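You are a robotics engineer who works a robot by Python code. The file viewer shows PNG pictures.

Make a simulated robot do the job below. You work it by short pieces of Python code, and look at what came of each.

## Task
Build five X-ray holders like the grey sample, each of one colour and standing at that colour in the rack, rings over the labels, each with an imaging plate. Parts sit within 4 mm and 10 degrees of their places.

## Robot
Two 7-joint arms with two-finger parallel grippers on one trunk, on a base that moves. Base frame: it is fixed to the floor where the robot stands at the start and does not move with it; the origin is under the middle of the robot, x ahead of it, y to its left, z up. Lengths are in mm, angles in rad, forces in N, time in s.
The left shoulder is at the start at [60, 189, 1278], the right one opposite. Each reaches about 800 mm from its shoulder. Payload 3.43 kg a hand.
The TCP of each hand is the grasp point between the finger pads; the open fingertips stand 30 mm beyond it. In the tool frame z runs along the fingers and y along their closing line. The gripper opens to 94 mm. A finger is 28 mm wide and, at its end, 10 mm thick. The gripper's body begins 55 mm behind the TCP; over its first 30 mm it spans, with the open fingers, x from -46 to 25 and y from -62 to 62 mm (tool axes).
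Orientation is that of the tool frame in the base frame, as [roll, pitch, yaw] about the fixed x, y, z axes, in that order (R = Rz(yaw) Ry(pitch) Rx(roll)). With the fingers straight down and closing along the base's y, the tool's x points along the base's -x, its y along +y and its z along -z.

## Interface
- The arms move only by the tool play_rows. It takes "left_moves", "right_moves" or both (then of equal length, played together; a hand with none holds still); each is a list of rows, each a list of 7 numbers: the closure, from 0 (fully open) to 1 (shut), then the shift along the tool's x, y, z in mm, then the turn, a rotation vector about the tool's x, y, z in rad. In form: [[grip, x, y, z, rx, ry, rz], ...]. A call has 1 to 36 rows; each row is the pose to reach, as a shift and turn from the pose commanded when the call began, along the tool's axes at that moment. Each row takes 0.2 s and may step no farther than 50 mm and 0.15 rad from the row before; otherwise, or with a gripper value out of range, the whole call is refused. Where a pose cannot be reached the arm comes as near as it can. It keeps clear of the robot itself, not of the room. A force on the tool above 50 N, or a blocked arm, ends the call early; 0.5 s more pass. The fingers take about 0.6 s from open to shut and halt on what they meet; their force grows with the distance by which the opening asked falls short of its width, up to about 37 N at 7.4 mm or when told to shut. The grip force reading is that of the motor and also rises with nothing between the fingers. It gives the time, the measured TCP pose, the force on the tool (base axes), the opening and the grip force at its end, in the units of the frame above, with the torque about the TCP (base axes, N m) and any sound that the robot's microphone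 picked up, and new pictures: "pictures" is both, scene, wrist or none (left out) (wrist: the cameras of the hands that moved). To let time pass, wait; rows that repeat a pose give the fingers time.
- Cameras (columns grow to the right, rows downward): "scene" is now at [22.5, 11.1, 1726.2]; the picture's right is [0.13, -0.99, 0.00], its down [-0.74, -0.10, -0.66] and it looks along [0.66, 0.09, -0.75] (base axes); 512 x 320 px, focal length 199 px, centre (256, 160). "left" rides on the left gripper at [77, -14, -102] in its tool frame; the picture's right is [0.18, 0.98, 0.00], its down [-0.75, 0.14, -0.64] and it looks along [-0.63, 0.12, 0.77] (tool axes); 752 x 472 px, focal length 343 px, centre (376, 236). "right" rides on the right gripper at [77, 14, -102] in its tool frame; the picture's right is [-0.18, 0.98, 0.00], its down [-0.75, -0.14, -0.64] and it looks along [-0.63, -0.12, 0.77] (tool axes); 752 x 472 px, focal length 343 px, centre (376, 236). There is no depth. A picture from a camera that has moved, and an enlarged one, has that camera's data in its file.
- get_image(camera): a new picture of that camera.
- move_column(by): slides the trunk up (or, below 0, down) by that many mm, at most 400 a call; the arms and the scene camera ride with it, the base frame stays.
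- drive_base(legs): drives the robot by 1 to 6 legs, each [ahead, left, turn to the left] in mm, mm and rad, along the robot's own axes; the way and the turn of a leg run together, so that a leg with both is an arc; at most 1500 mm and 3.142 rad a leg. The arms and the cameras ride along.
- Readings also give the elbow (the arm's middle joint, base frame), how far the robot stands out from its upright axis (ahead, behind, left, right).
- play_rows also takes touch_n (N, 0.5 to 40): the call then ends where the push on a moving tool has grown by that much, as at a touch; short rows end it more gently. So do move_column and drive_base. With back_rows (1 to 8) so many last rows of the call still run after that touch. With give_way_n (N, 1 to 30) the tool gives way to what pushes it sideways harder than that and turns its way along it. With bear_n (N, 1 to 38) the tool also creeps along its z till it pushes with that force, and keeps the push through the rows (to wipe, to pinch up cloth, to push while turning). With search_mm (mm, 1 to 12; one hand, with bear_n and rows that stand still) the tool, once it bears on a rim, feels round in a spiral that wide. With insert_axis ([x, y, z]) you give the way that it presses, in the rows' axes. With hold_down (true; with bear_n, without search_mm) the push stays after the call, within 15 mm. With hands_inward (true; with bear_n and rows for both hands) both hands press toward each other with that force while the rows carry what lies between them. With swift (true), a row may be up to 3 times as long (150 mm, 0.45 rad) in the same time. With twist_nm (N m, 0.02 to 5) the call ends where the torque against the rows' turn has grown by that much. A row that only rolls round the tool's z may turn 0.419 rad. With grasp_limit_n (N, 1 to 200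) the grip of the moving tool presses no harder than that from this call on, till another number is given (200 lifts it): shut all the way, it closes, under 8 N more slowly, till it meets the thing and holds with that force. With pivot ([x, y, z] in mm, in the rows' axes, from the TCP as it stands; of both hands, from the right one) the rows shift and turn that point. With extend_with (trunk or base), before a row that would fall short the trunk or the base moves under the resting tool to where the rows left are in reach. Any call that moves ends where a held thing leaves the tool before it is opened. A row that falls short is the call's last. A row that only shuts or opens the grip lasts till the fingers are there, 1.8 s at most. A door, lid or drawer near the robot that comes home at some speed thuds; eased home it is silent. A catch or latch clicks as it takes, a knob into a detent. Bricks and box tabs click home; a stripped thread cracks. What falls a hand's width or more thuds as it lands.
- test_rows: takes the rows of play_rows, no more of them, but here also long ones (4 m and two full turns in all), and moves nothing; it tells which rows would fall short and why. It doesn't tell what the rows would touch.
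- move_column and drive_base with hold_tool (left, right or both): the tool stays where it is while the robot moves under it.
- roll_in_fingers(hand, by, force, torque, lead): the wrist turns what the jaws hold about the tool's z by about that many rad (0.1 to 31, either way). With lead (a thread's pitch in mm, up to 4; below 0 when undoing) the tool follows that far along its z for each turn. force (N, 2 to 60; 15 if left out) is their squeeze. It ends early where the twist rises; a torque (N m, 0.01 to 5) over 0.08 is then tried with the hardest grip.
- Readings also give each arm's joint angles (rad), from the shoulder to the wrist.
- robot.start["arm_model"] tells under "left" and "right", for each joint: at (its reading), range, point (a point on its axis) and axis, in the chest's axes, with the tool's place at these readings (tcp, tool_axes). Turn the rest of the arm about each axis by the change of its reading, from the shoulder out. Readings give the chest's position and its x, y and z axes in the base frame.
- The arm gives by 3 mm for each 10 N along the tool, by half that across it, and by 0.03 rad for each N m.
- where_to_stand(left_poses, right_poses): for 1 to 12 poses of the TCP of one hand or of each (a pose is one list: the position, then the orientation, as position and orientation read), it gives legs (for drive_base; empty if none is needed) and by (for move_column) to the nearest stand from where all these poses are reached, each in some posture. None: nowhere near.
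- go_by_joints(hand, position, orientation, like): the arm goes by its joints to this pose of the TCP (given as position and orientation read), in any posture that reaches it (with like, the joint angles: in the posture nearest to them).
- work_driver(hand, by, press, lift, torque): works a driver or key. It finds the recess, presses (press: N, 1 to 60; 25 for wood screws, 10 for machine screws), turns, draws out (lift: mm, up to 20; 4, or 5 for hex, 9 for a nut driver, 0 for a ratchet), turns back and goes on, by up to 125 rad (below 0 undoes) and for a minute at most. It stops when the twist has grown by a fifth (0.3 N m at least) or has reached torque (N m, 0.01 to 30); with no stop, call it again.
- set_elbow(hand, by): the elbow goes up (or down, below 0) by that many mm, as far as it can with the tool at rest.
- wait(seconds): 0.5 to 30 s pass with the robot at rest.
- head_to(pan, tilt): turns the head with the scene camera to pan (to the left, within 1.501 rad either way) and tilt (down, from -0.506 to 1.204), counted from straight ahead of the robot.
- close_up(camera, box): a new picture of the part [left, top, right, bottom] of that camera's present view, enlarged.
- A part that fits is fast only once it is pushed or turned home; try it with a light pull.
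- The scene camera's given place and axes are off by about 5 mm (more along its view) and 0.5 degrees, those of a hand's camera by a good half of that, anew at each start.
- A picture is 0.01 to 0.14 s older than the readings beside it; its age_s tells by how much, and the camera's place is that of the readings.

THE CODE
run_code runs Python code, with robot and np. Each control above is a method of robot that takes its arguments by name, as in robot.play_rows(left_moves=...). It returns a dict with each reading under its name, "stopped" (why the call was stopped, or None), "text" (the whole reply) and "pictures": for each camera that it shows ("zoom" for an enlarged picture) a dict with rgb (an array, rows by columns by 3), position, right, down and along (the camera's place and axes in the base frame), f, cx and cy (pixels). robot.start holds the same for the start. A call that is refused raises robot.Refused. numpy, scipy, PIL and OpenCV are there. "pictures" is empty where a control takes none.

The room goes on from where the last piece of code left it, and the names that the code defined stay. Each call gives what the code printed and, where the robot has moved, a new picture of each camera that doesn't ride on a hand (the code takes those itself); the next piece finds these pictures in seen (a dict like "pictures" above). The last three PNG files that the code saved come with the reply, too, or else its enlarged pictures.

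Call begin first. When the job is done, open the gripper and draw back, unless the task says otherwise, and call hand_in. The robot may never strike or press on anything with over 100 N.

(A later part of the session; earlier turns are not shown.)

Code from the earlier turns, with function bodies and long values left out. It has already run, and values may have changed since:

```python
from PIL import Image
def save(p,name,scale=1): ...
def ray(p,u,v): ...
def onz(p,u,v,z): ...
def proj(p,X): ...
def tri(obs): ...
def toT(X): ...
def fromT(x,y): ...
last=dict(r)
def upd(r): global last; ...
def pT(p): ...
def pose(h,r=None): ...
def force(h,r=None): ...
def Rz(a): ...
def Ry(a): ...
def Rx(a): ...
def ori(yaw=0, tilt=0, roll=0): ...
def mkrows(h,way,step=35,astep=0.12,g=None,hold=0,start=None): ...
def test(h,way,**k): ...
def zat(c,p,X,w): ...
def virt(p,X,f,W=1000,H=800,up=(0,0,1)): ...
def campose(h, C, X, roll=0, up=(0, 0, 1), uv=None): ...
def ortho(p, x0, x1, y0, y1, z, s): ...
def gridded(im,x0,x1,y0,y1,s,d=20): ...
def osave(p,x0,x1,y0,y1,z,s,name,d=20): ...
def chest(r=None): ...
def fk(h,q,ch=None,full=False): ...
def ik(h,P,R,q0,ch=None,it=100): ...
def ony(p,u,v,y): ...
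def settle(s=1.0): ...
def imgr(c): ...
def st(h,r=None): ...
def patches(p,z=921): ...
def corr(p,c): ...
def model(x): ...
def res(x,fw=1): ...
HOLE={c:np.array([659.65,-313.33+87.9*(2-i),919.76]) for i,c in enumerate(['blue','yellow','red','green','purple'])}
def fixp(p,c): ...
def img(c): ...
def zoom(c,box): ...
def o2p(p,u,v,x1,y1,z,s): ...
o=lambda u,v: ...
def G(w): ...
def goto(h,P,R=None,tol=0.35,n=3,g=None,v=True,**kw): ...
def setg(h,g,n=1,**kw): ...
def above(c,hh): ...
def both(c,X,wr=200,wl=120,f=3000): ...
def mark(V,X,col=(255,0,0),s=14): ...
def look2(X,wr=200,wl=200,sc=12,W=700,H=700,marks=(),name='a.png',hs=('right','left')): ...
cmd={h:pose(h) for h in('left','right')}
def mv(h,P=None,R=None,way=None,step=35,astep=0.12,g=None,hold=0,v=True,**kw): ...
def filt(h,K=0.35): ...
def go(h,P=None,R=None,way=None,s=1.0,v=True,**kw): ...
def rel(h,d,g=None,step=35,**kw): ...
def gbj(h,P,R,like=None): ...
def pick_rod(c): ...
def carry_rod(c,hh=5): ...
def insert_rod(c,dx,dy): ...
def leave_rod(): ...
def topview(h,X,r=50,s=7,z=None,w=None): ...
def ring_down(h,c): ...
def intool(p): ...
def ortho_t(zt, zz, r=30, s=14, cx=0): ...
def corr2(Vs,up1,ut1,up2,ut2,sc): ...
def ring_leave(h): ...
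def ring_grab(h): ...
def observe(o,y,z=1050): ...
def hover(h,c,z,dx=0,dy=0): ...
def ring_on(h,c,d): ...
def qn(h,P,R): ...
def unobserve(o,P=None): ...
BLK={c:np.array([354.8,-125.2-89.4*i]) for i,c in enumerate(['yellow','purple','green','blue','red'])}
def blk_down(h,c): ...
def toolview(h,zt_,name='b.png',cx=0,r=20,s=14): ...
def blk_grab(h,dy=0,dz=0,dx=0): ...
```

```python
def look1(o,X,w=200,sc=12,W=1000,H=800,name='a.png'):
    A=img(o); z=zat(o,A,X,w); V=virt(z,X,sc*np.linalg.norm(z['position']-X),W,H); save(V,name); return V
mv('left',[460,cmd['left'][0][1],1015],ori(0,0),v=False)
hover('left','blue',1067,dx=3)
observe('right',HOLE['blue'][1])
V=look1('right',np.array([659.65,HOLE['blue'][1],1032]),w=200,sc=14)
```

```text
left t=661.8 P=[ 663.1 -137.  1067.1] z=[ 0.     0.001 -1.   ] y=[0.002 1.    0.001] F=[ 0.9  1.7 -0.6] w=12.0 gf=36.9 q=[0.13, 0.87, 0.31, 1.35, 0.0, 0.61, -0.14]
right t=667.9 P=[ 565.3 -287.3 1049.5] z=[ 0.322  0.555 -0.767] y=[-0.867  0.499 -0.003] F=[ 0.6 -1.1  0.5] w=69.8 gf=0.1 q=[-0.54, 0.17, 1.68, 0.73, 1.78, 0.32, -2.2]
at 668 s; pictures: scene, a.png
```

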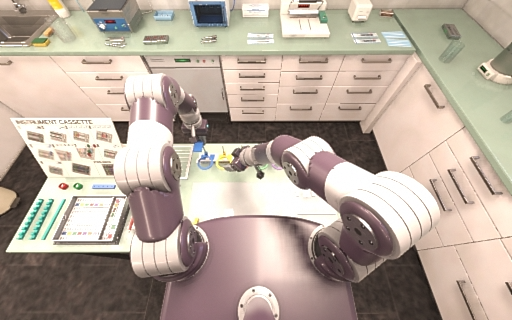

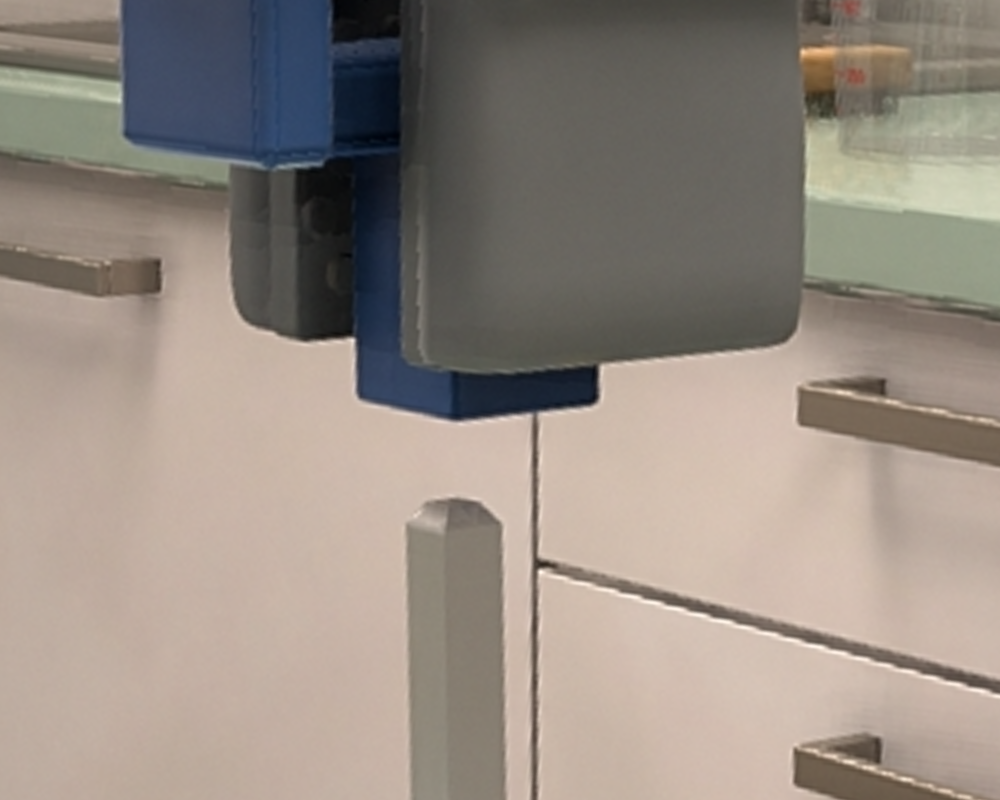

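```python
rel('left',[-1.9,-0.3,-4],step=2); settle(0.8)
V=look1('right',np.array([659.65,HOLE['blue'][1],1030]),w=160,sc=16,H=600)
A=img('left'); save(A,'b.png',1.4)
```

```text
left t=669.7 P=[ 661.4 -138.8 1062.6] z=[ 0.     0.001 -1.   ] y=[0.002 1.    0.001] F=[-1.2 -0.4 -0.8] w=12.0 gf=37.2 q=[0.13, 0.86, 0.31, 1.36, 0.0, 0.6, -0.14]
at 670 s; pictures: scene, a.png, b.png
```

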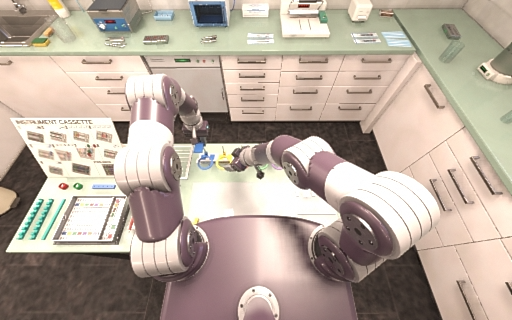

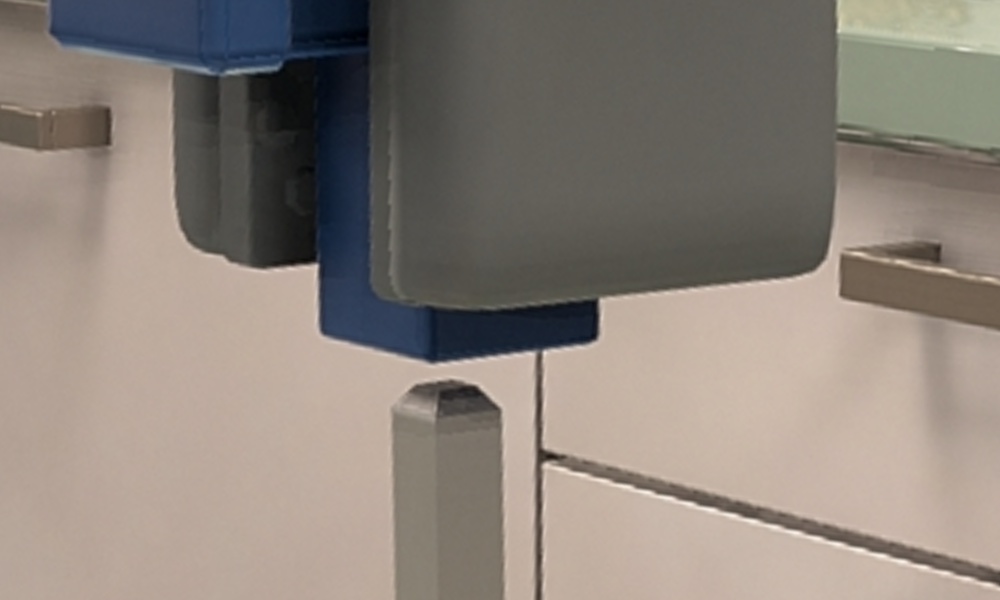

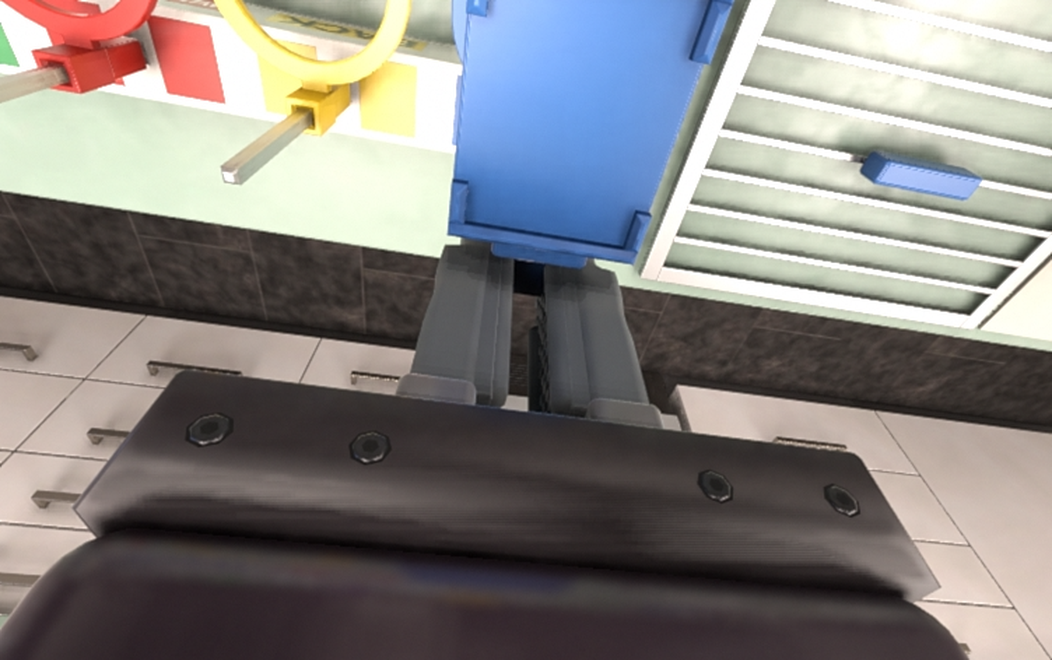

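```python
rel('left',[-0.4,0.4,0],v=False); settle(0.6)
r=rel('left',[0,0,-30],step=1.5,touch_n=8); settle(0.8); print(st('left'))
V=look1('right',np.array([659.65,HOLE['blue'][1],1000]),w=260,sc=9)
```

```text
left t=675.9 P=[ 660.8 -138.5 1037.6] z=[ 0.     0.001 -1.   ] y=[0.002 1.    0.001] F=[1.2 0.3 1.6] w=12.0 gf=36.9 q=[0.13, 0.92, 0.33, 1.33, -0.0, 0.56, -0.14]
  | stopped in row 20 (left hand): the force on the tool changed by as much as was asked; the commanded pose now lies on the row's line, as far along as the tool got
left t=676.7 P=[ 660.2 -138.8 1037.7] z=[ 0.001  0.001 -1.   ] y=[0.002 1.    0.001] F=[1.8 0.4 1.2] w=12.0 gf=37.5 q=[0.13, 0.92, 0.33, 1.33, -0.0, 0.56, -0.13] stop=None
at 677 s; pictures: scene, a.png
```

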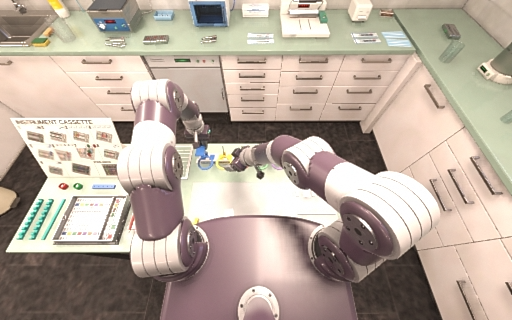

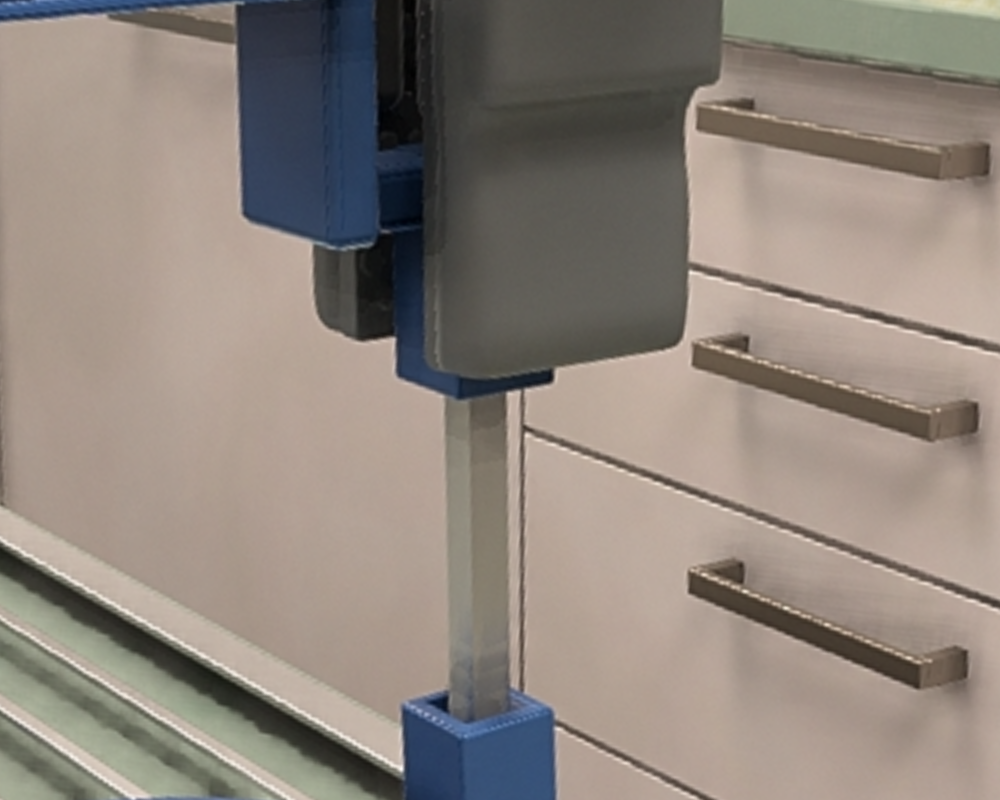

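```python
def onaxis(p,u,v,xy):
    o,d=ray(p,u,v); t=((np.array(xy)-o[:2])@d[:2])/(d[:2]@d[:2]); return (o+t*d)[2]
xy=HOLE['blue'][:2]; print(onaxis(V,475,378,xy),onaxis(V,479,709,xy))
def blk_home(h):
    rel(h,[0,0,-3.5],step=1,hold=3); rel(h,[0,0,3.8],step=2,hold=2)
def blk_leave(h):
    setg(h,G(30),n=2)
    P,R=cmd[h]; mv(h,[P[0]+2,P[1],1110],R,step=12,v=False); go(h,[530,P[1],1112],R)
blk_home('left'); blk_leave('left')
V=look1('right',np.array([645,HOLE['blue'][1],1000]),w=400,sc=5.5)
```

```text
1002.5209085235323 963.6239454686988
left t=678.2 P=[ 660.9 -137.4 1037.3] z=[ 0.001  0.001 -1.   ] y=[0.002 1.    0.001] F=[0.  0.1 7.5] w=12.0 gf=36.9 q=[0.13, 0.92, 0.33, 1.32, 0.0, 0.56, -0.14]
left t=679.3 P=[ 659.9 -136.5 1037.1] z=[ 0.     0.001 -1.   ] y=[0.002 1.    0.001] F=[ 1.5  0.7 -0.7] w=12.0 gf=37.0 q=[0.13, 0.92, 0.33, 1.33, 0.0, 0.56, -0.14]
left t=680.1 P=[ 659.5 -136.4 1037. ] z=[ 0.    -0.002 -1.   ] y=[-0.009  1.    -0.002] F=[ 0.4 -0.3  0.8] w=30.4 gf=0.1 q=[0.13, 0.92, 0.33, 1.33, 0.0, 0.56, -0.13] stop=None
left t=684.4 P=[ 527.3 -138.6 1111. ] z=[ 0.    -0.002 -1.   ] y=[-0.009  1.    -0.002] F=[-0.3  1.  -0.3] w=30.4 gf=0.0 q=[0.18, 0.39, 0.5, 1.9, 0.0, 0.35, -0.18]
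at 684 s; pictures: scene, a.png
```

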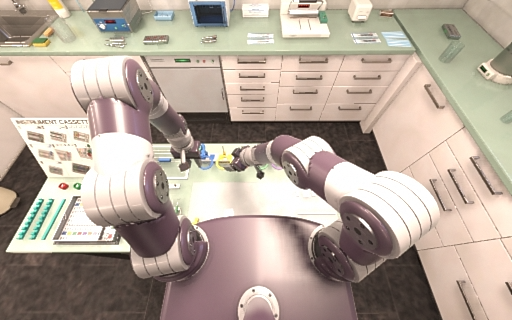

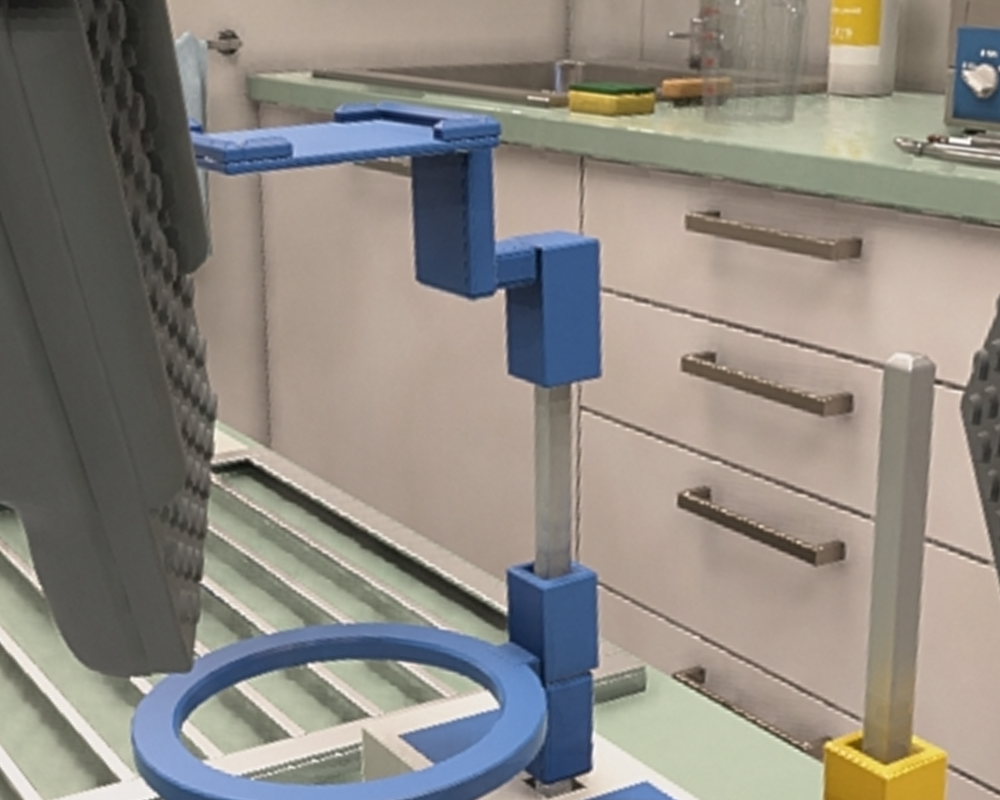

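```python
go('right',[565,HOLE['yellow'][1]-150,1050],ori(60,40))
def blk_down(h,c):
    x,y=BLK[c]; x+=3.0; R=ori(0,0)
    go(h,way=[([450,y,1020],R),([x,y,995],R)],g=G(28),v=False)
    go(h,[x,y,965],R,s=0.6,step=15)
    r=mv(h,[x,y,924],R,step=4,touch_n=4)
    settle(0.8)
    if not r['stopped']: filt(h)
    print(st(h))
    return toolview(h,10.5)
zt=blk_down('left','yellow')
```

```text
right t=686.9 P=[ 566.  -374.2 1052.5] z=[ 0.322  0.555 -0.767] y=[-0.867  0.499 -0.003] F=[ 0.9  0.2 -0.5] w=69.8 gf=0.2 q=[-0.29, 0.15, 1.6, 1.0, 1.88, 0.48, -2.54]
left t=691.4 P=[ 358.7 -126.4  964.4] z=[-0.    -0.005 -1.   ] y=[ 0.     1.    -0.005] F=[0.4 0.9 0.4] w=28.0 gf=0.0 q=[0.44, 0.43, 1.16, 1.86, -0.01, -0.31, -0.44]
left t=694.0 P=[ 358.6 -126.8  923.7] z=[-0.001 -0.005 -1.   ] y=[ 0.     1.    -0.005] F=[-0.5  0.5 -0.5] w=28.0 gf=0.0 q=[0.44, 0.59, 1.2, 1.71, -0.01, -0.35, -0.44]
left t=694.8 P=[ 358.5 -126.8  923.9] z=[-0.    -0.005 -1.   ] y=[ 0.     1.    -0.005] F=[-0.4  0.1 -0.5] w=28.0 gf=0.0 q=[0.44, 0.59, 1.2, 1.71, -0.01, -0.35, -0.44] stop=None
at 695 s; pictures: scene, b.png
```

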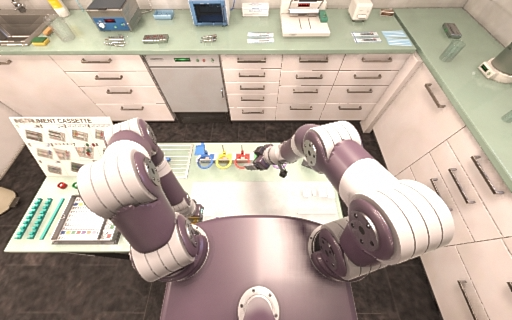

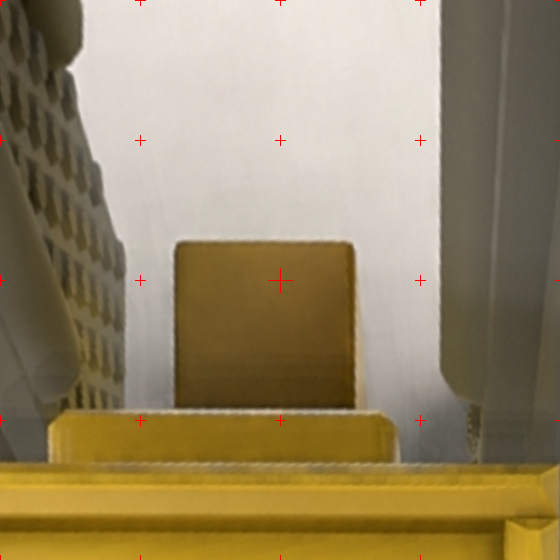

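```python
def blk_hover(c,dx):
    mv('left',[460,cmd['left'][0][1],1015],ori(0,0),v=False)
    hover('left',c,1064,dx=dx)
    return look1('right',np.array([659.65,HOLE[c][1],1030]),w=160,sc=16,H=600)
zt=blk_grab('left',1.0,0)
V=blk_hover('yellow',2.5)
```

```text
left t=697.0 P=[ 358.7 -125.3  925.6] z=[-0.003  0.004 -1.   ] y=[0.001 1.    0.004] F=[-0.3 -1.4  0.1] w=12.5 gf=36.8 q=[0.44, 0.59, 1.2, 1.71, 0.01, -0.36, -0.45] stop=None
left t=700.5 P=[ 358.6 -123.5  953.5] z=[-0.003  0.004 -1.   ] y=[0.001 1.    0.004] F=[-0.8 -0.1  0.6] w=12.5 gf=36.7 q=[0.44, 0.48, 1.17, 1.82, 0.01, -0.33, -0.46]
left t=709.3 P=[ 662.2 -224.3 1064.4] z=[ 0.004  0.001 -1.   ] y=[-0.002  1.     0.001] F=[-0.2 -0.8  0.1] w=12.5 gf=37.0 q=[-0.06, 0.76, 0.47, 1.27, -0.0, 0.63, 0.06]
at 709 s; pictures: scene, b.png, a.png
```

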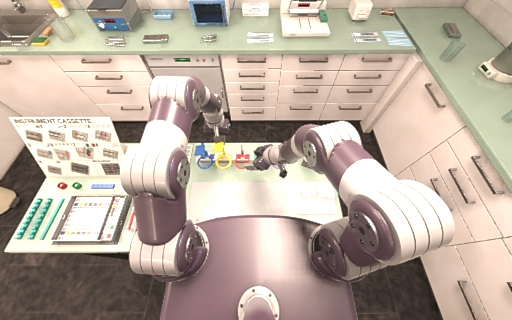

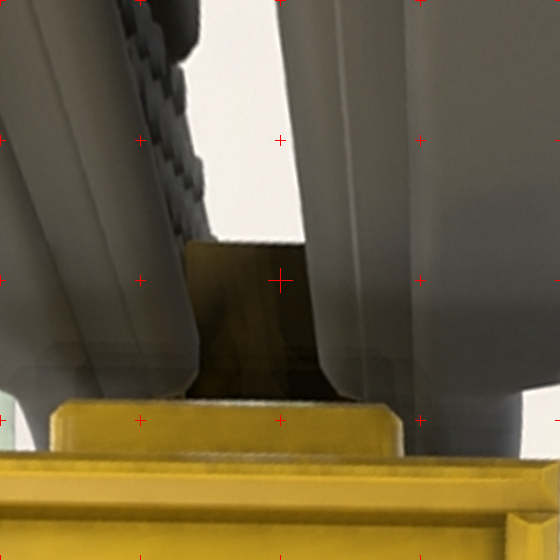

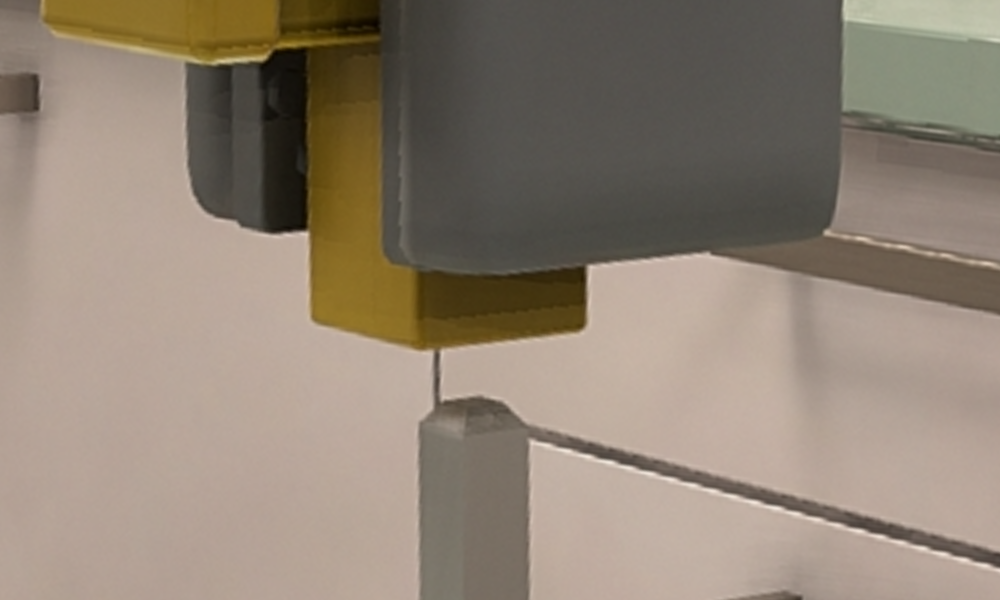

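```python
def blk_on(c,dx,dy,h='left',o='right'):
    rel(h,[dx,dy,0],v=False); settle(0.6)
    for i in range(4):
        P,R=cmd[h]; r=mv(h,[P[0],P[1],1028],R,step=1.5,touch_n=8,v=False)
        z=pose(h)[0][2]
        if z<1043: break
        settle(0.6); F=force(h); print('F',F)
        if z>1059.5: raise Exception('on the rim')
        rel(h,np.r_[np.clip(F[:2]*0.15,-.5,.5),0],v=False)
    else: raise Exception('stuck')
    blk_home(h)
    return look1(o,np.array([659.65,HOLE[c][1],990]),w=260,sc=9)
V=blk_on('yellow',1.2,-0.8)
```

```text
left t=715.4 P=[ 663.6 -226.3 1039.2] z=[ 0.004  0.001 -1.   ] y=[-0.002  1.     0.001] F=[-0.1  0.5  0.8] w=12.5 gf=36.4 q=[-0.06, 0.83, 0.48, 1.23, -0.0, 0.6, 0.06]
  | stopped in row 22 (left hand): the force on the tool changed by as much as was asked; the commanded pose now lies on the row's line, as far along as the tool got
left t=716.8 P=[ 663.5 -226.4 1039.1] z=[ 0.005  0.002 -1.   ] y=[-0.001  1.     0.002] F=[ 0.3 -0.2  8. ] w=12.5 gf=36.8 q=[-0.06, 0.83, 0.48, 1.23, -0.0, 0.6, 0.06]
left t=717.9 P=[ 662.9 -226.  1039. ] z=[ 0.004  0.002 -1.   ] y=[-0.001  1.     0.002] F=[-0.1 -1.2 -1.1] w=12.5 gf=37.0 q=[-0.06, 0.83, 0.48, 1.24, -0.0, 0.6, 0.06]
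at 718 s; pictures: scene, a.png
```

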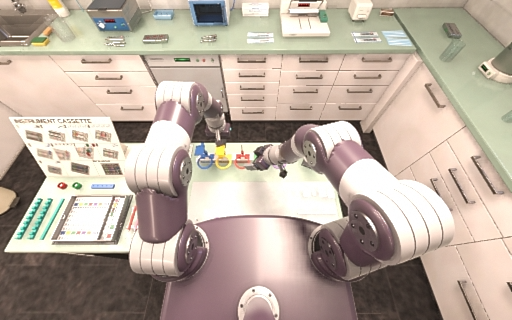

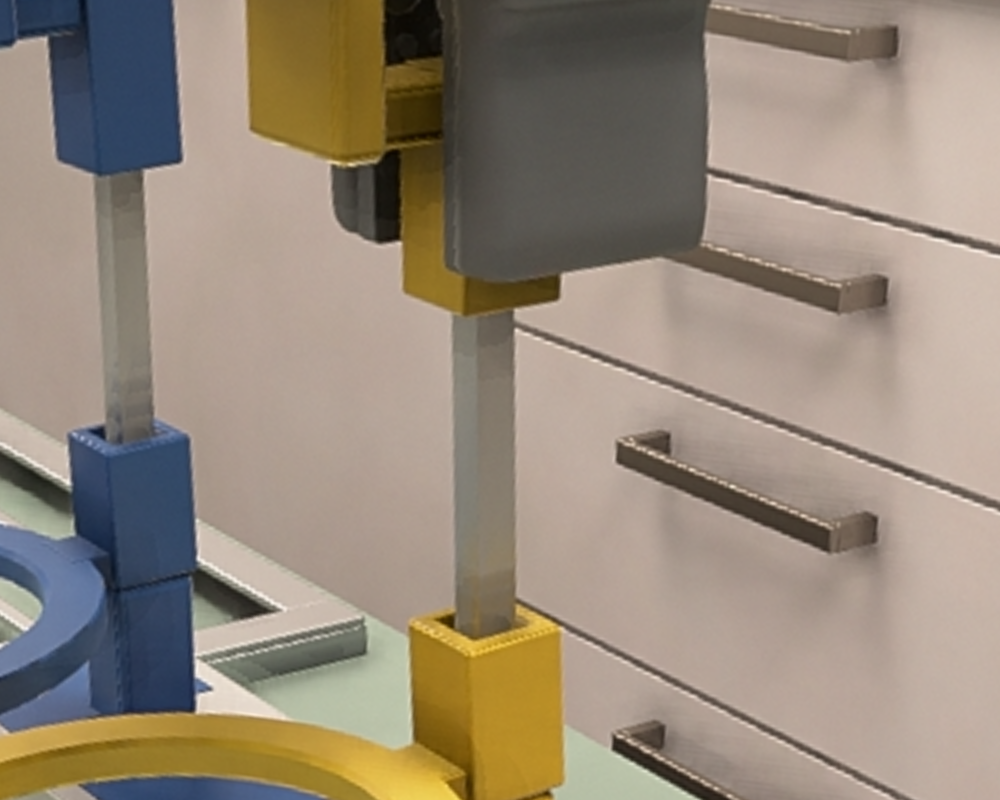

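```python
xy=HOLE['yellow'][:2]; print(onaxis(V,482,296,xy)-onaxis(V,485,625,xy))
blk_leave('left')
unobserve('right',[520,-480,1100]); go('right',[480,-730,1110],ori(0,0))
zt=blk_down('left','red')
```

```text
38.52027826293045
left t=718.7 P=[ 663.2 -225.6 1039.1] z=[ 0.002  0.001 -1.   ] y=[-0.001  1.     0.001] F=[-0.5  0.7 -0.1] w=30.4 gf=0.1 q=[-0.06, 0.83, 0.48, 1.24, -0.0, 0.6, 0.06] stop=None
left t=722.8 P=[ 531.3 -225.9 1110.8] z=[ 0.002  0.001 -1.   ] y=[-0.001  1.     0.001] F=[0.  0.  0.4] w=30.4 gf=0.1 q=[-0.08, 0.28, 0.66, 1.8, -0.01, 0.4, 0.08]
right t=726.8 P=[ 519.9 -480.4 1101.3] z=[-0.002  0.001 -1.   ] y=[0.    1.    0.001] F=[-0.2 -0.5  1.2] w=69.8 gf=0.0 q=[-0.29, 0.78, -0.21, 2.3, 0.0, 0.26, 0.29] stop=None [-0.293, 0.785, -0.206, 2.302, 0.005, 0.26, 0.293]
right t=731.1 P=[ 483.  -731.7 1111. ] z=[-0.002  0.001 -1.   ] y=[0.    1.    0.001] F=[-0.5  0.1  0.1] w=69.8 gf=0.0 q=[0.51, 0.7, -0.14, 2.33, 0.0, 0.26, -0.5]
left t=737.8 P=[ 356.7 -483.7  964.3] z=[-0.     0.003 -1.   ] y=[-0.003  1.     0.003] F=[-0.5 -0.1 -0.3] w=28.0 gf=0.1 q=[-1.07, 0.68, 0.81, 1.56, -0.02, 0.1, 1.09]
left t=740.4 P=[ 356.9 -484.2  923.2] z=[ 0.002  0.005 -1.   ] y=[-0.003  1.     0.005] F=[ 0.9  0.4 -0.4] w=28.0 gf=0.1 q=[-1.07, 0.82, 0.82, 1.45, -0.03, 0.06, 1.1]
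left t=741.2 P=[ 356.7 -483.8  922.8] z=[ 0.002  0.004 -1.   ] y=[-0.003  1.     0.004] F=[ 0.1 -0.   0.6] w=28.0 gf=0.0 q=[-1.07, 0.82, 0.82, 1.45, -0.03, 0.06, 1.1] stop=None
at 741 s; pictures: scene, b.png
```

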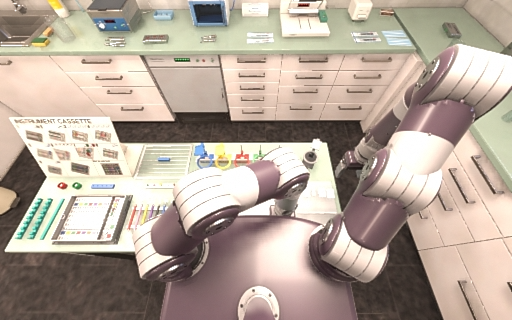

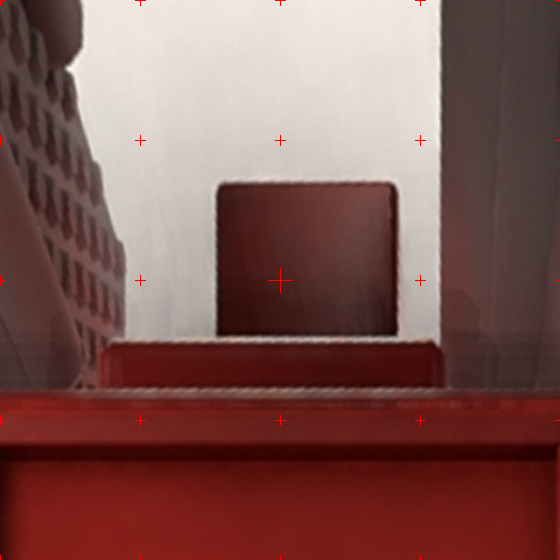

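```python
zt=blk_grab('left',-1.6,0.7,2.0)
mv('left',[460,cmd['left'][0][1],1015],ori(0,0),v=False)
hover('left','red',1064,dx=2.0)
observe('right',HOLE['red'][1])
V=look1('right',np.array([659.65,HOLE['red'][1],1030]),w=160,sc=16,H=600)
```

```text
left t=743.4 P=[ 358.6 -486.   924.1] z=[-0.     0.002 -1.   ] y=[-0.002  1.     0.002] F=[-1.  -1.6  1.6] w=12.4 gf=37.5 q=[-1.07, 0.82, 0.81, 1.45, -0.02, 0.06, 1.08] stop=None
left t=746.8 P=[ 359.9 -482.9  953.2] z=[-0.001  0.001 -1.   ] y=[-0.001  1.     0.001] F=[-0.5  0.1  1.1] w=12.4 gf=37.5 q=[-1.06, 0.71, 0.81, 1.53, 0.02, 0.09, 1.04]
left t=755.8 P=[ 661.5 -314.6 1065. ] z=[-0.001  0.001 -1.   ] y=[-0.001  1.     0.001] F=[-0.2  0.2 -0.3] w=12.4 gf=36.7 q=[-0.24, 0.8, 0.45, 1.2, 0.0, 0.68, 0.24]
right t=760.8 P=[ 564.8 -464.  1050. ] z=[ 0.322  0.558 -0.765] y=[-0.867  0.499 -0.   ] F=[-0.2 -0.  -0.2] w=69.8 gf=0.2 q=[0.0, 0.01, 1.65, 1.08, 1.57, 0.59, -2.5]
at 761 s; pictures: scene, b.png, a.png
```

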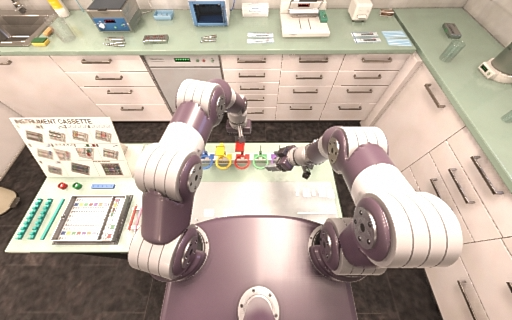

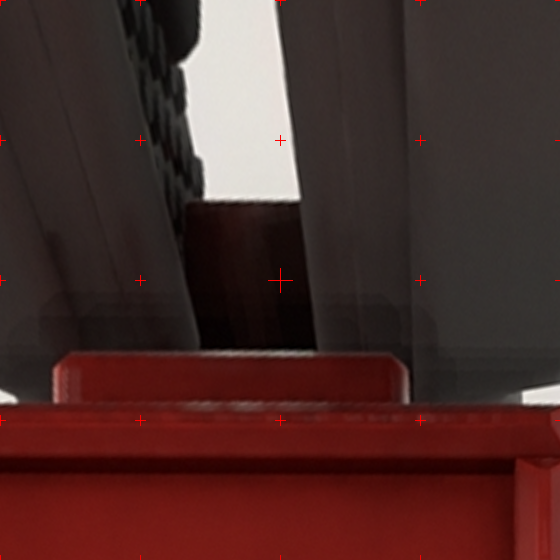

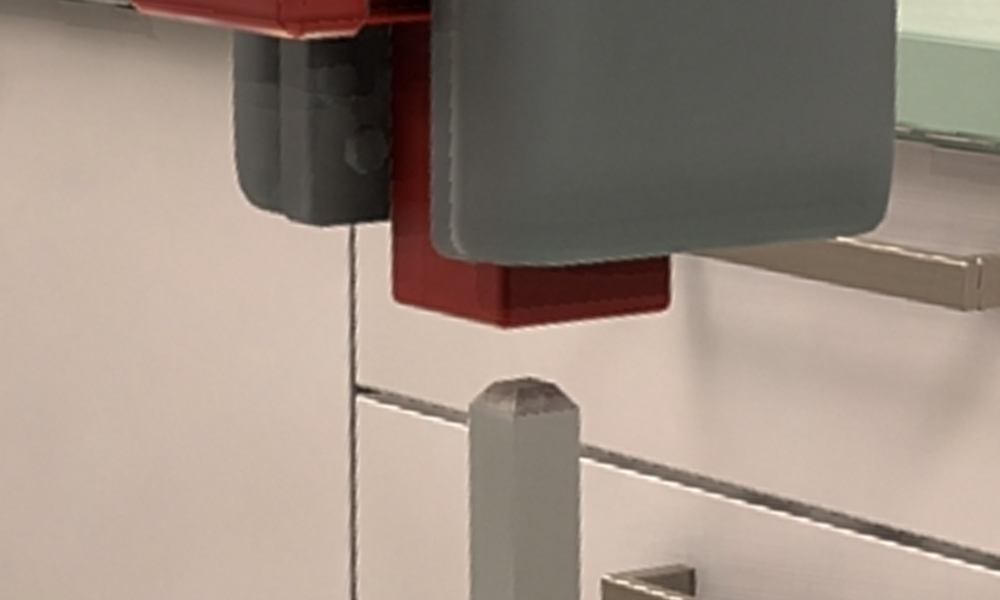

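```python
print(st('left'))
V=blk_on('red',-0.4,0.1)
```

```text
left t=760.8 P=[ 661.6 -313.4 1064.5] z=[-0.001  0.001 -1.   ] y=[-0.001  1.     0.001] F=[-0.3 -0.3  0.2] w=12.4 gf=36.2 q=[-0.24, 0.81, 0.45, 1.2, 0.0, 0.68, 0.24] stop=None
left t=766.6 P=[ 662.7 -312.6 1038.6] z=[-0.004 -0.002 -1.   ] y=[ 0.     1.    -0.002] F=[ 0.3 -0.4  0.5] w=12.4 gf=37.0 q=[-0.24, 0.87, 0.46, 1.16, 0.0, 0.64, 0.24]
  | stopped in row 21 (left hand): the force on the tool changed by as much as was asked; the commanded pose now lies on the row's line, as far along as the tool got
left t=768.1 P=[ 662.6 -313.8 1037.4] z=[-0.001 -0.    -1.   ] y=[-0.001  1.    -0.   ] F=[ 0.1 -0.5  9.4] w=12.4 gf=36.8 q=[-0.24, 0.88, 0.46, 1.16, 0.0, 0.65, 0.24]
left t=769.0 P=[ 662.7 -313.6 1037.6] z=[-0.004 -0.002 -1.   ] y=[-0.002  1.    -0.002] F=[ 1. -0.  0.] w=12.4 gf=36.7 q=[-0.24, 0.88, 0.46, 1.16, 0.0, 0.65, 0.24]
at 769 s; pictures: scene, a.png
```

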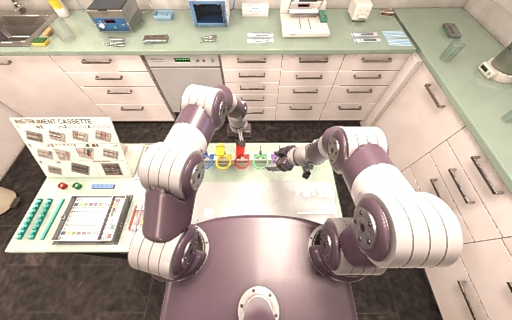

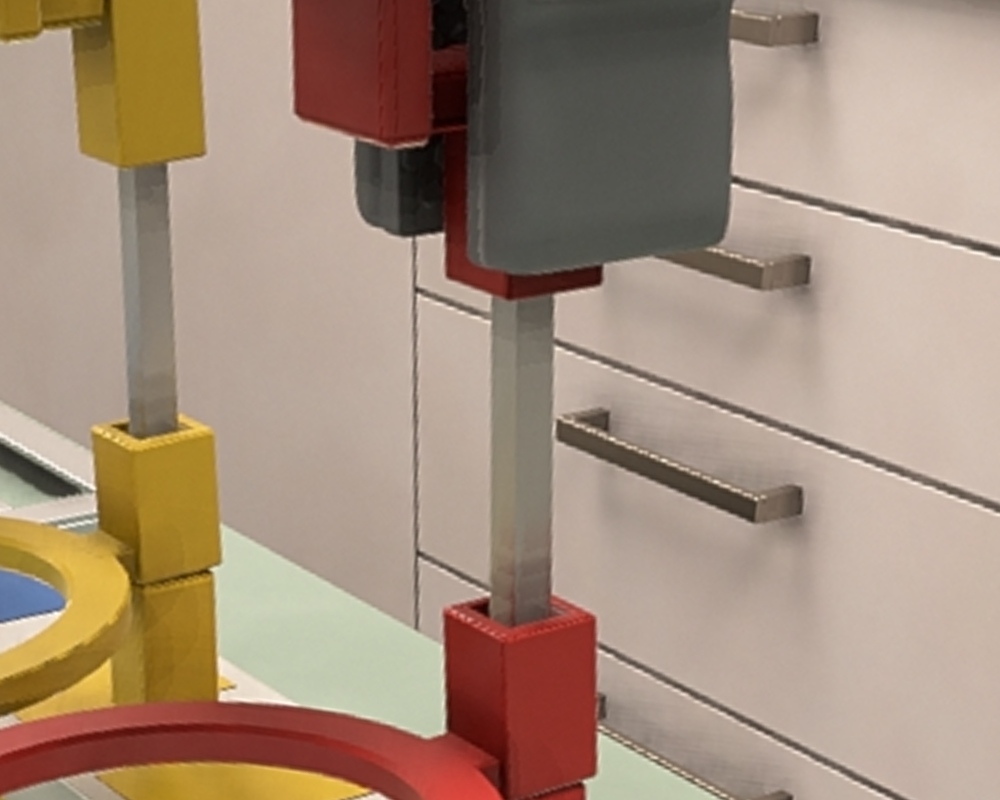

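```python
xy=HOLE['red'][:2]; print(onaxis(V,523,280,xy)-onaxis(V,520,611,xy))
go('right',way=[([540,-480,1055],ori(60,40)),([540,HOLE['green'][1]-140,1055],ori(55,40))])
blk_leave('left')
zt=blk_down('left','green')
```

```text
38.5826207473159
right t=771.1 P=[ 538.9 -541.1 1055.6] z=[ 0.368  0.523 -0.769] y=[-0.82   0.572 -0.004] F=[-0.1  0.6  0.1] w=69.8 gf=0.1 q=[0.26, 0.01, 1.6, 1.25, 1.58, 0.65, -2.71]
left t=771.8 P=[ 662.6 -313.7 1037.9] z=[-0.004 -0.002 -1.   ] y=[-0.002  1.    -0.002] F=[ 0.8  0.2 -0.3] w=30.2 gf=0.1 q=[-0.24, 0.88, 0.53, 1.09, 0.0, 0.65, 0.24] stop=None
left t=776.3 P=[ 530.5 -313.1 1113. ] z=[-0.004 -0.002 -1.   ] y=[-0.002  1.    -0.002] F=[ 0.3 -0.1 -0.3] w=30.2 gf=0.0 q=[-0.33, 0.3, 0.74, 1.66, 0.0, 0.44, 0.32]
left t=781.2 P=[ 357.1 -301.   965.2] z=[-0.003 -0.004 -1.   ] y=[-0.001  1.    -0.004] F=[-0.1  0.5  0.2] w=27.6 gf=0.0 q=[-0.57, 0.43, 1.22, 1.75, -0.02, -0.26, 0.58]
left t=783.8 P=[ 358.2 -304.8  923.2] z=[-0.003 -0.004 -1.   ] y=[-0.001  1.    -0.004] F=[-0.1 -0.3  0.3] w=27.6 gf=0.0 q=[-0.58, 0.61, 1.24, 1.59, -0.01, -0.3, 0.59]
left t=784.6 P=[ 358.2 -304.8  923.3] z=[-0.003 -0.004 -1.   ] y=[-0.001  1.    -0.004] F=[-0.2 -0.5  0.5] w=27.6 gf=0.1 q=[-0.58, 0.61, 1.24, 1.59, -0.01, -0.3, 0.59] stop=None
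at 785 s; pictures: scene, b.png
```

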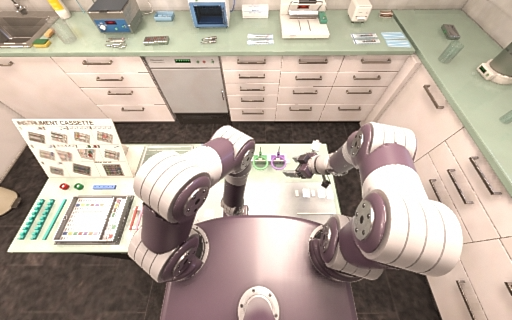

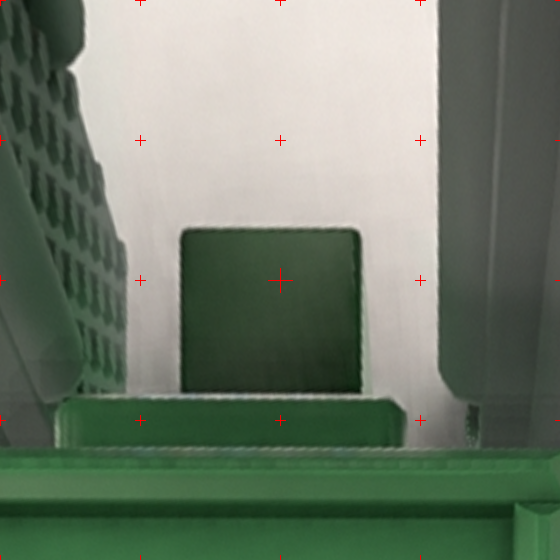

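```python
zt=blk_grab('left',0.4,0)
V=blk_hover('green',3.0)
```

```text
left t=786.4 P=[ 358.2 -304.5  923.7] z=[-0.003 -0.004 -1.   ] y=[-0.001  1.    -0.004] F=[-0.2 -0.1 -0.6] w=12.7 gf=36.7 q=[-0.58, 0.6, 1.24, 1.59, -0.01, -0.3, 0.59] stop=None
left t=789.8 P=[ 358.5 -304.7  952.9] z=[-0.003 -0.004 -1.   ] y=[-0.001  1.    -0.004] F=[-0.3  0.2  0.2] w=12.7 gf=36.7 q=[-0.58, 0.48, 1.22, 1.71, -0.01, -0.27, 0.59]
left t=798.2 P=[ 662.5 -402.9 1063.5] z=[ 0.003  0.002 -1.   ] y=[-0.001  1.     0.002] F=[-0.4  0.3 -0.2] w=12.7 gf=37.0 q=[-0.42, 0.98, 0.38, 1.05, -0.0, 0.73, 0.42]
at 798 s; pictures: scene, b.png, a.png
```

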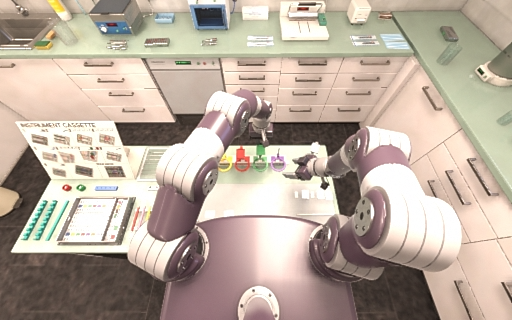

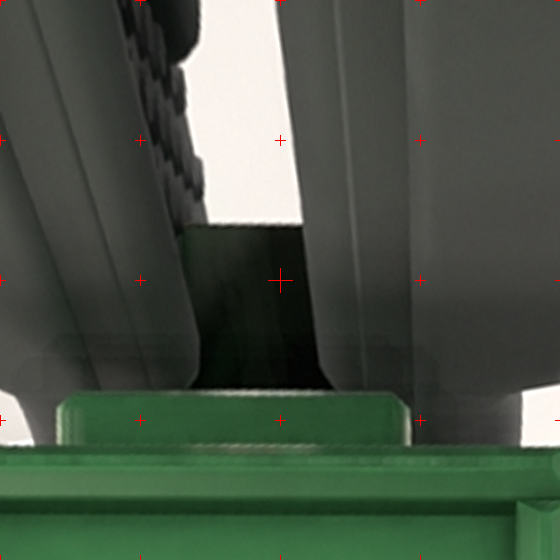

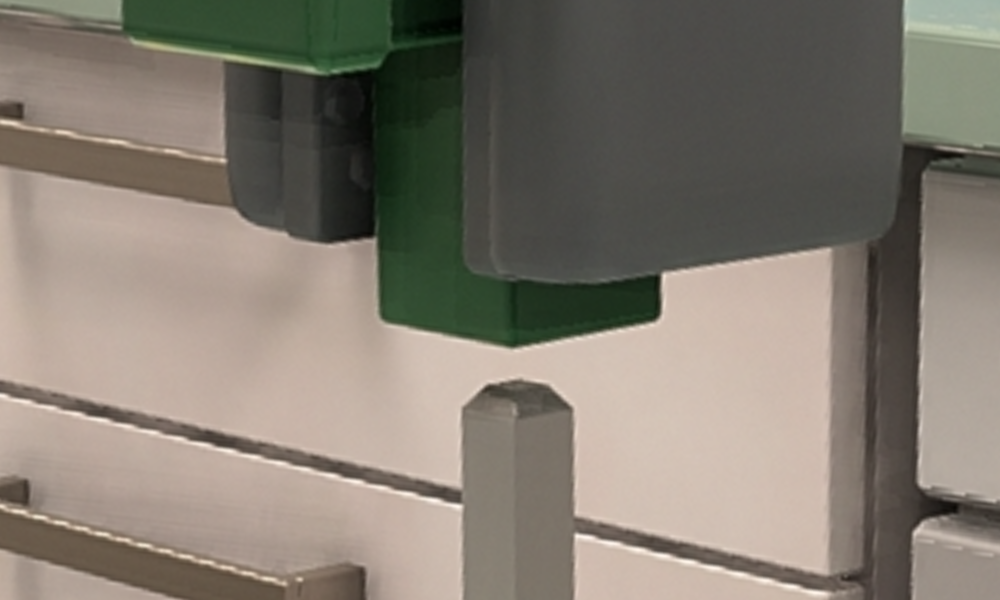

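```python
V=blk_on('green',0.3,0.5)
```

```text
left t=804.8 P=[ 662.5 -400.  1038.8] z=[ 0.003  0.002 -1.   ] y=[-0.001  1.     0.002] F=[ 0.7  0.5 -0.4] w=12.7 gf=36.2 q=[-0.42, 1.04, 0.38, 1.01, -0.0, 0.7, 0.41]
  | stopped in row 22 (left hand): the force on the tool changed by as much as was asked; the commanded pose now lies on the row's line, as far along as the tool got
left t=806.3 P=[ 664.1 -400.3 1038.1] z=[ 0.005 -0.001 -1.   ] y=[-0.001  1.    -0.001] F=[ 0.3 -0.3  8.7] w=12.7 gf=36.7 q=[-0.41, 1.05, 0.37, 1.01, -0.0, 0.7, 0.41]
left t=807.2 P=[ 662.  -400.2 1038.3] z=[ 0.003  0.002 -1.   ] y=[-0.001  1.     0.002] F=[0.4 0.7 0.8] w=12.7 gf=37.1 q=[-0.42, 1.04, 0.38, 1.02, -0.0, 0.7, 0.41]
at 807 s; pictures: scene, a.png
```

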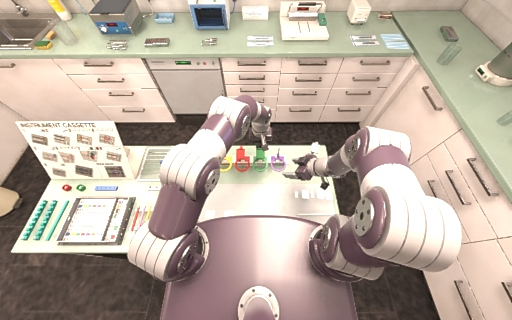

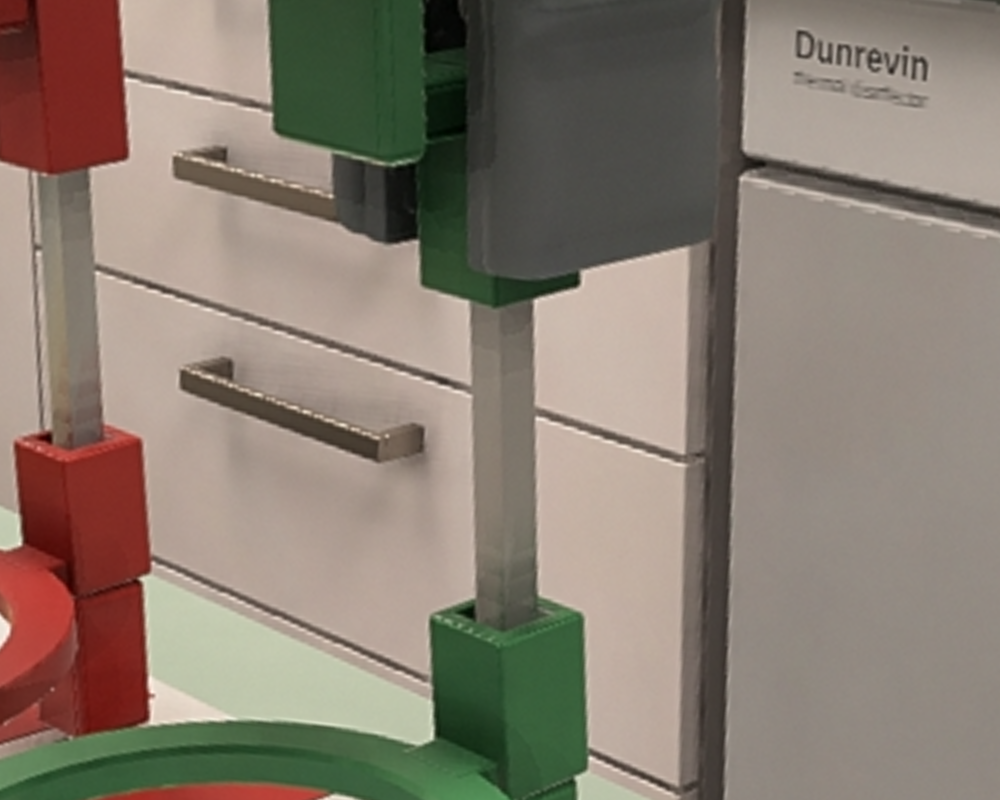

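```python
xy=HOLE['green'][:2]; print(onaxis(V,500,286,xy)-onaxis(V,507,614,xy))
go('right',way=[([510,-560,1055],ori(55,40)),([515,-640,1055],ori(50,40))])
blk_leave('left')
print(test('left',[([540,-489,1080],ori(0,0)),([663,-489,1076],ori(0,0)),([663,-489,1037],ori(0,0)),([665,-489,1110],ori(0,0))]),chest()[0])
zt=blk_down('left','purple')
```

```text
38.391798610924184
right t=810.3 P=[ 514.8 -638.1 1059.2] z=[ 0.416  0.495 -0.763] y=[-0.769  0.639 -0.004] F=[-0.4 -0.2  0.9] w=69.8 gf=0.1 q=[0.62, 0.19, 1.49, 1.24, 1.4, 0.71, -2.82]
left t=811.1 P=[ 662.3 -400.5 1038.4] z=[ 0.003  0.004 -1.   ] y=[0.    1.    0.004] F=[0.4 0.9 0.3] w=30.4 gf=0.0 q=[-0.42, 1.05, 0.43, 0.96, -0.0, 0.7, 0.41] stop=None
left t=815.2 P=[ 527.  -400.3 1109.2] z=[ 0.003  0.004 -1.   ] y=[0.    1.    0.004] F=[-0.4 -0.3 -0.5] w=30.4 gf=0.1 q=[-0.55, 0.47, 0.68, 1.54, -0.01, 0.45, 0.56]
every row is in reach [ 143.816 -391.967 1370.5  ]
left t=820.4 P=[ 357.3 -214.5  964.4] z=[ 0.003 -0.004 -1.   ] y=[ 0.001  1.    -0.004] F=[ 0.  -0.1  0.5] w=28.6 gf=0.2 q=[-0.08, 0.46, 1.31, 1.73, -0.01, -0.36, 0.09]
left t=823.0 P=[ 357.4 -214.2  923.3] z=[ 0.002 -0.004 -1.   ] y=[ 0.001  1.    -0.004] F=[-0.4 -0.5  0.7] w=28.6 gf=0.0 q=[-0.08, 0.64, 1.33, 1.56, -0.01, -0.39, 0.08]
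left t=823.8 P=[ 357.3 -213.8  922.9] z=[ 0.003 -0.004 -1.   ] y=[ 0.001  1.    -0.004] F=[0.1 0.2 0.1] w=28.6 gf=0.0 q=[-0.08, 0.64, 1.33, 1.56, -0.01, -0.39, 0.08] stop=None
at 824 s; pictures: scene, b.png
```

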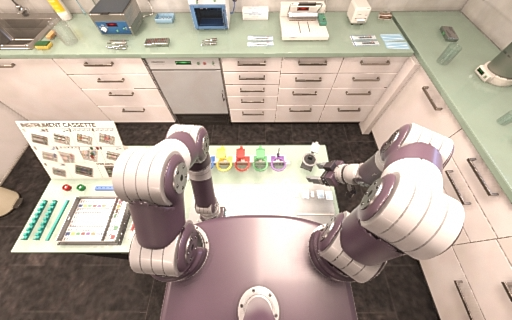

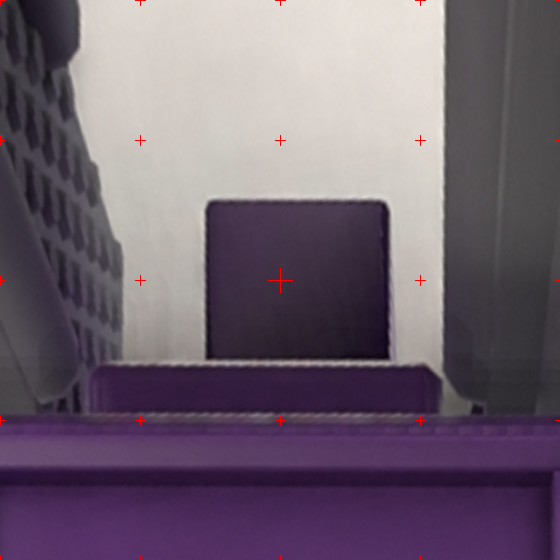

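```python
zt=blk_grab('left',-1.0,0.4,1.0)
V=blk_hover('purple',2.5)
```

```text
left t=825.9 P=[ 358.  -214.6  922.9] z=[ 0.     0.003 -1.   ] y=[0.001 1.    0.003] F=[ 0.1 -1.8  0.1] w=12.0 gf=37.5 q=[-0.09, 0.64, 1.33, 1.56, 0.0, -0.39, 0.08] stop=None
left t=829.4 P=[ 359.5 -215.6  954.5] z=[-0.002  0.003 -1.   ] y=[0.001 1.    0.003] F=[-0.9  0.8  0.4] w=12.0 gf=37.3 q=[-0.1, 0.51, 1.31, 1.69, 0.0, -0.36, 0.09]
left t=838.9 P=[ 663.7 -489.8 1063.6] z=[ 0.     0.003 -1.   ] y=[0.001 1.    0.003] F=[-0.6  0.9 -0.3] w=12.0 gf=36.8 q=[-0.56, 1.25, 0.21, 0.8, -0.0, 0.88, 0.56]
at 839 s; pictures: scene, b.png, a.png
```

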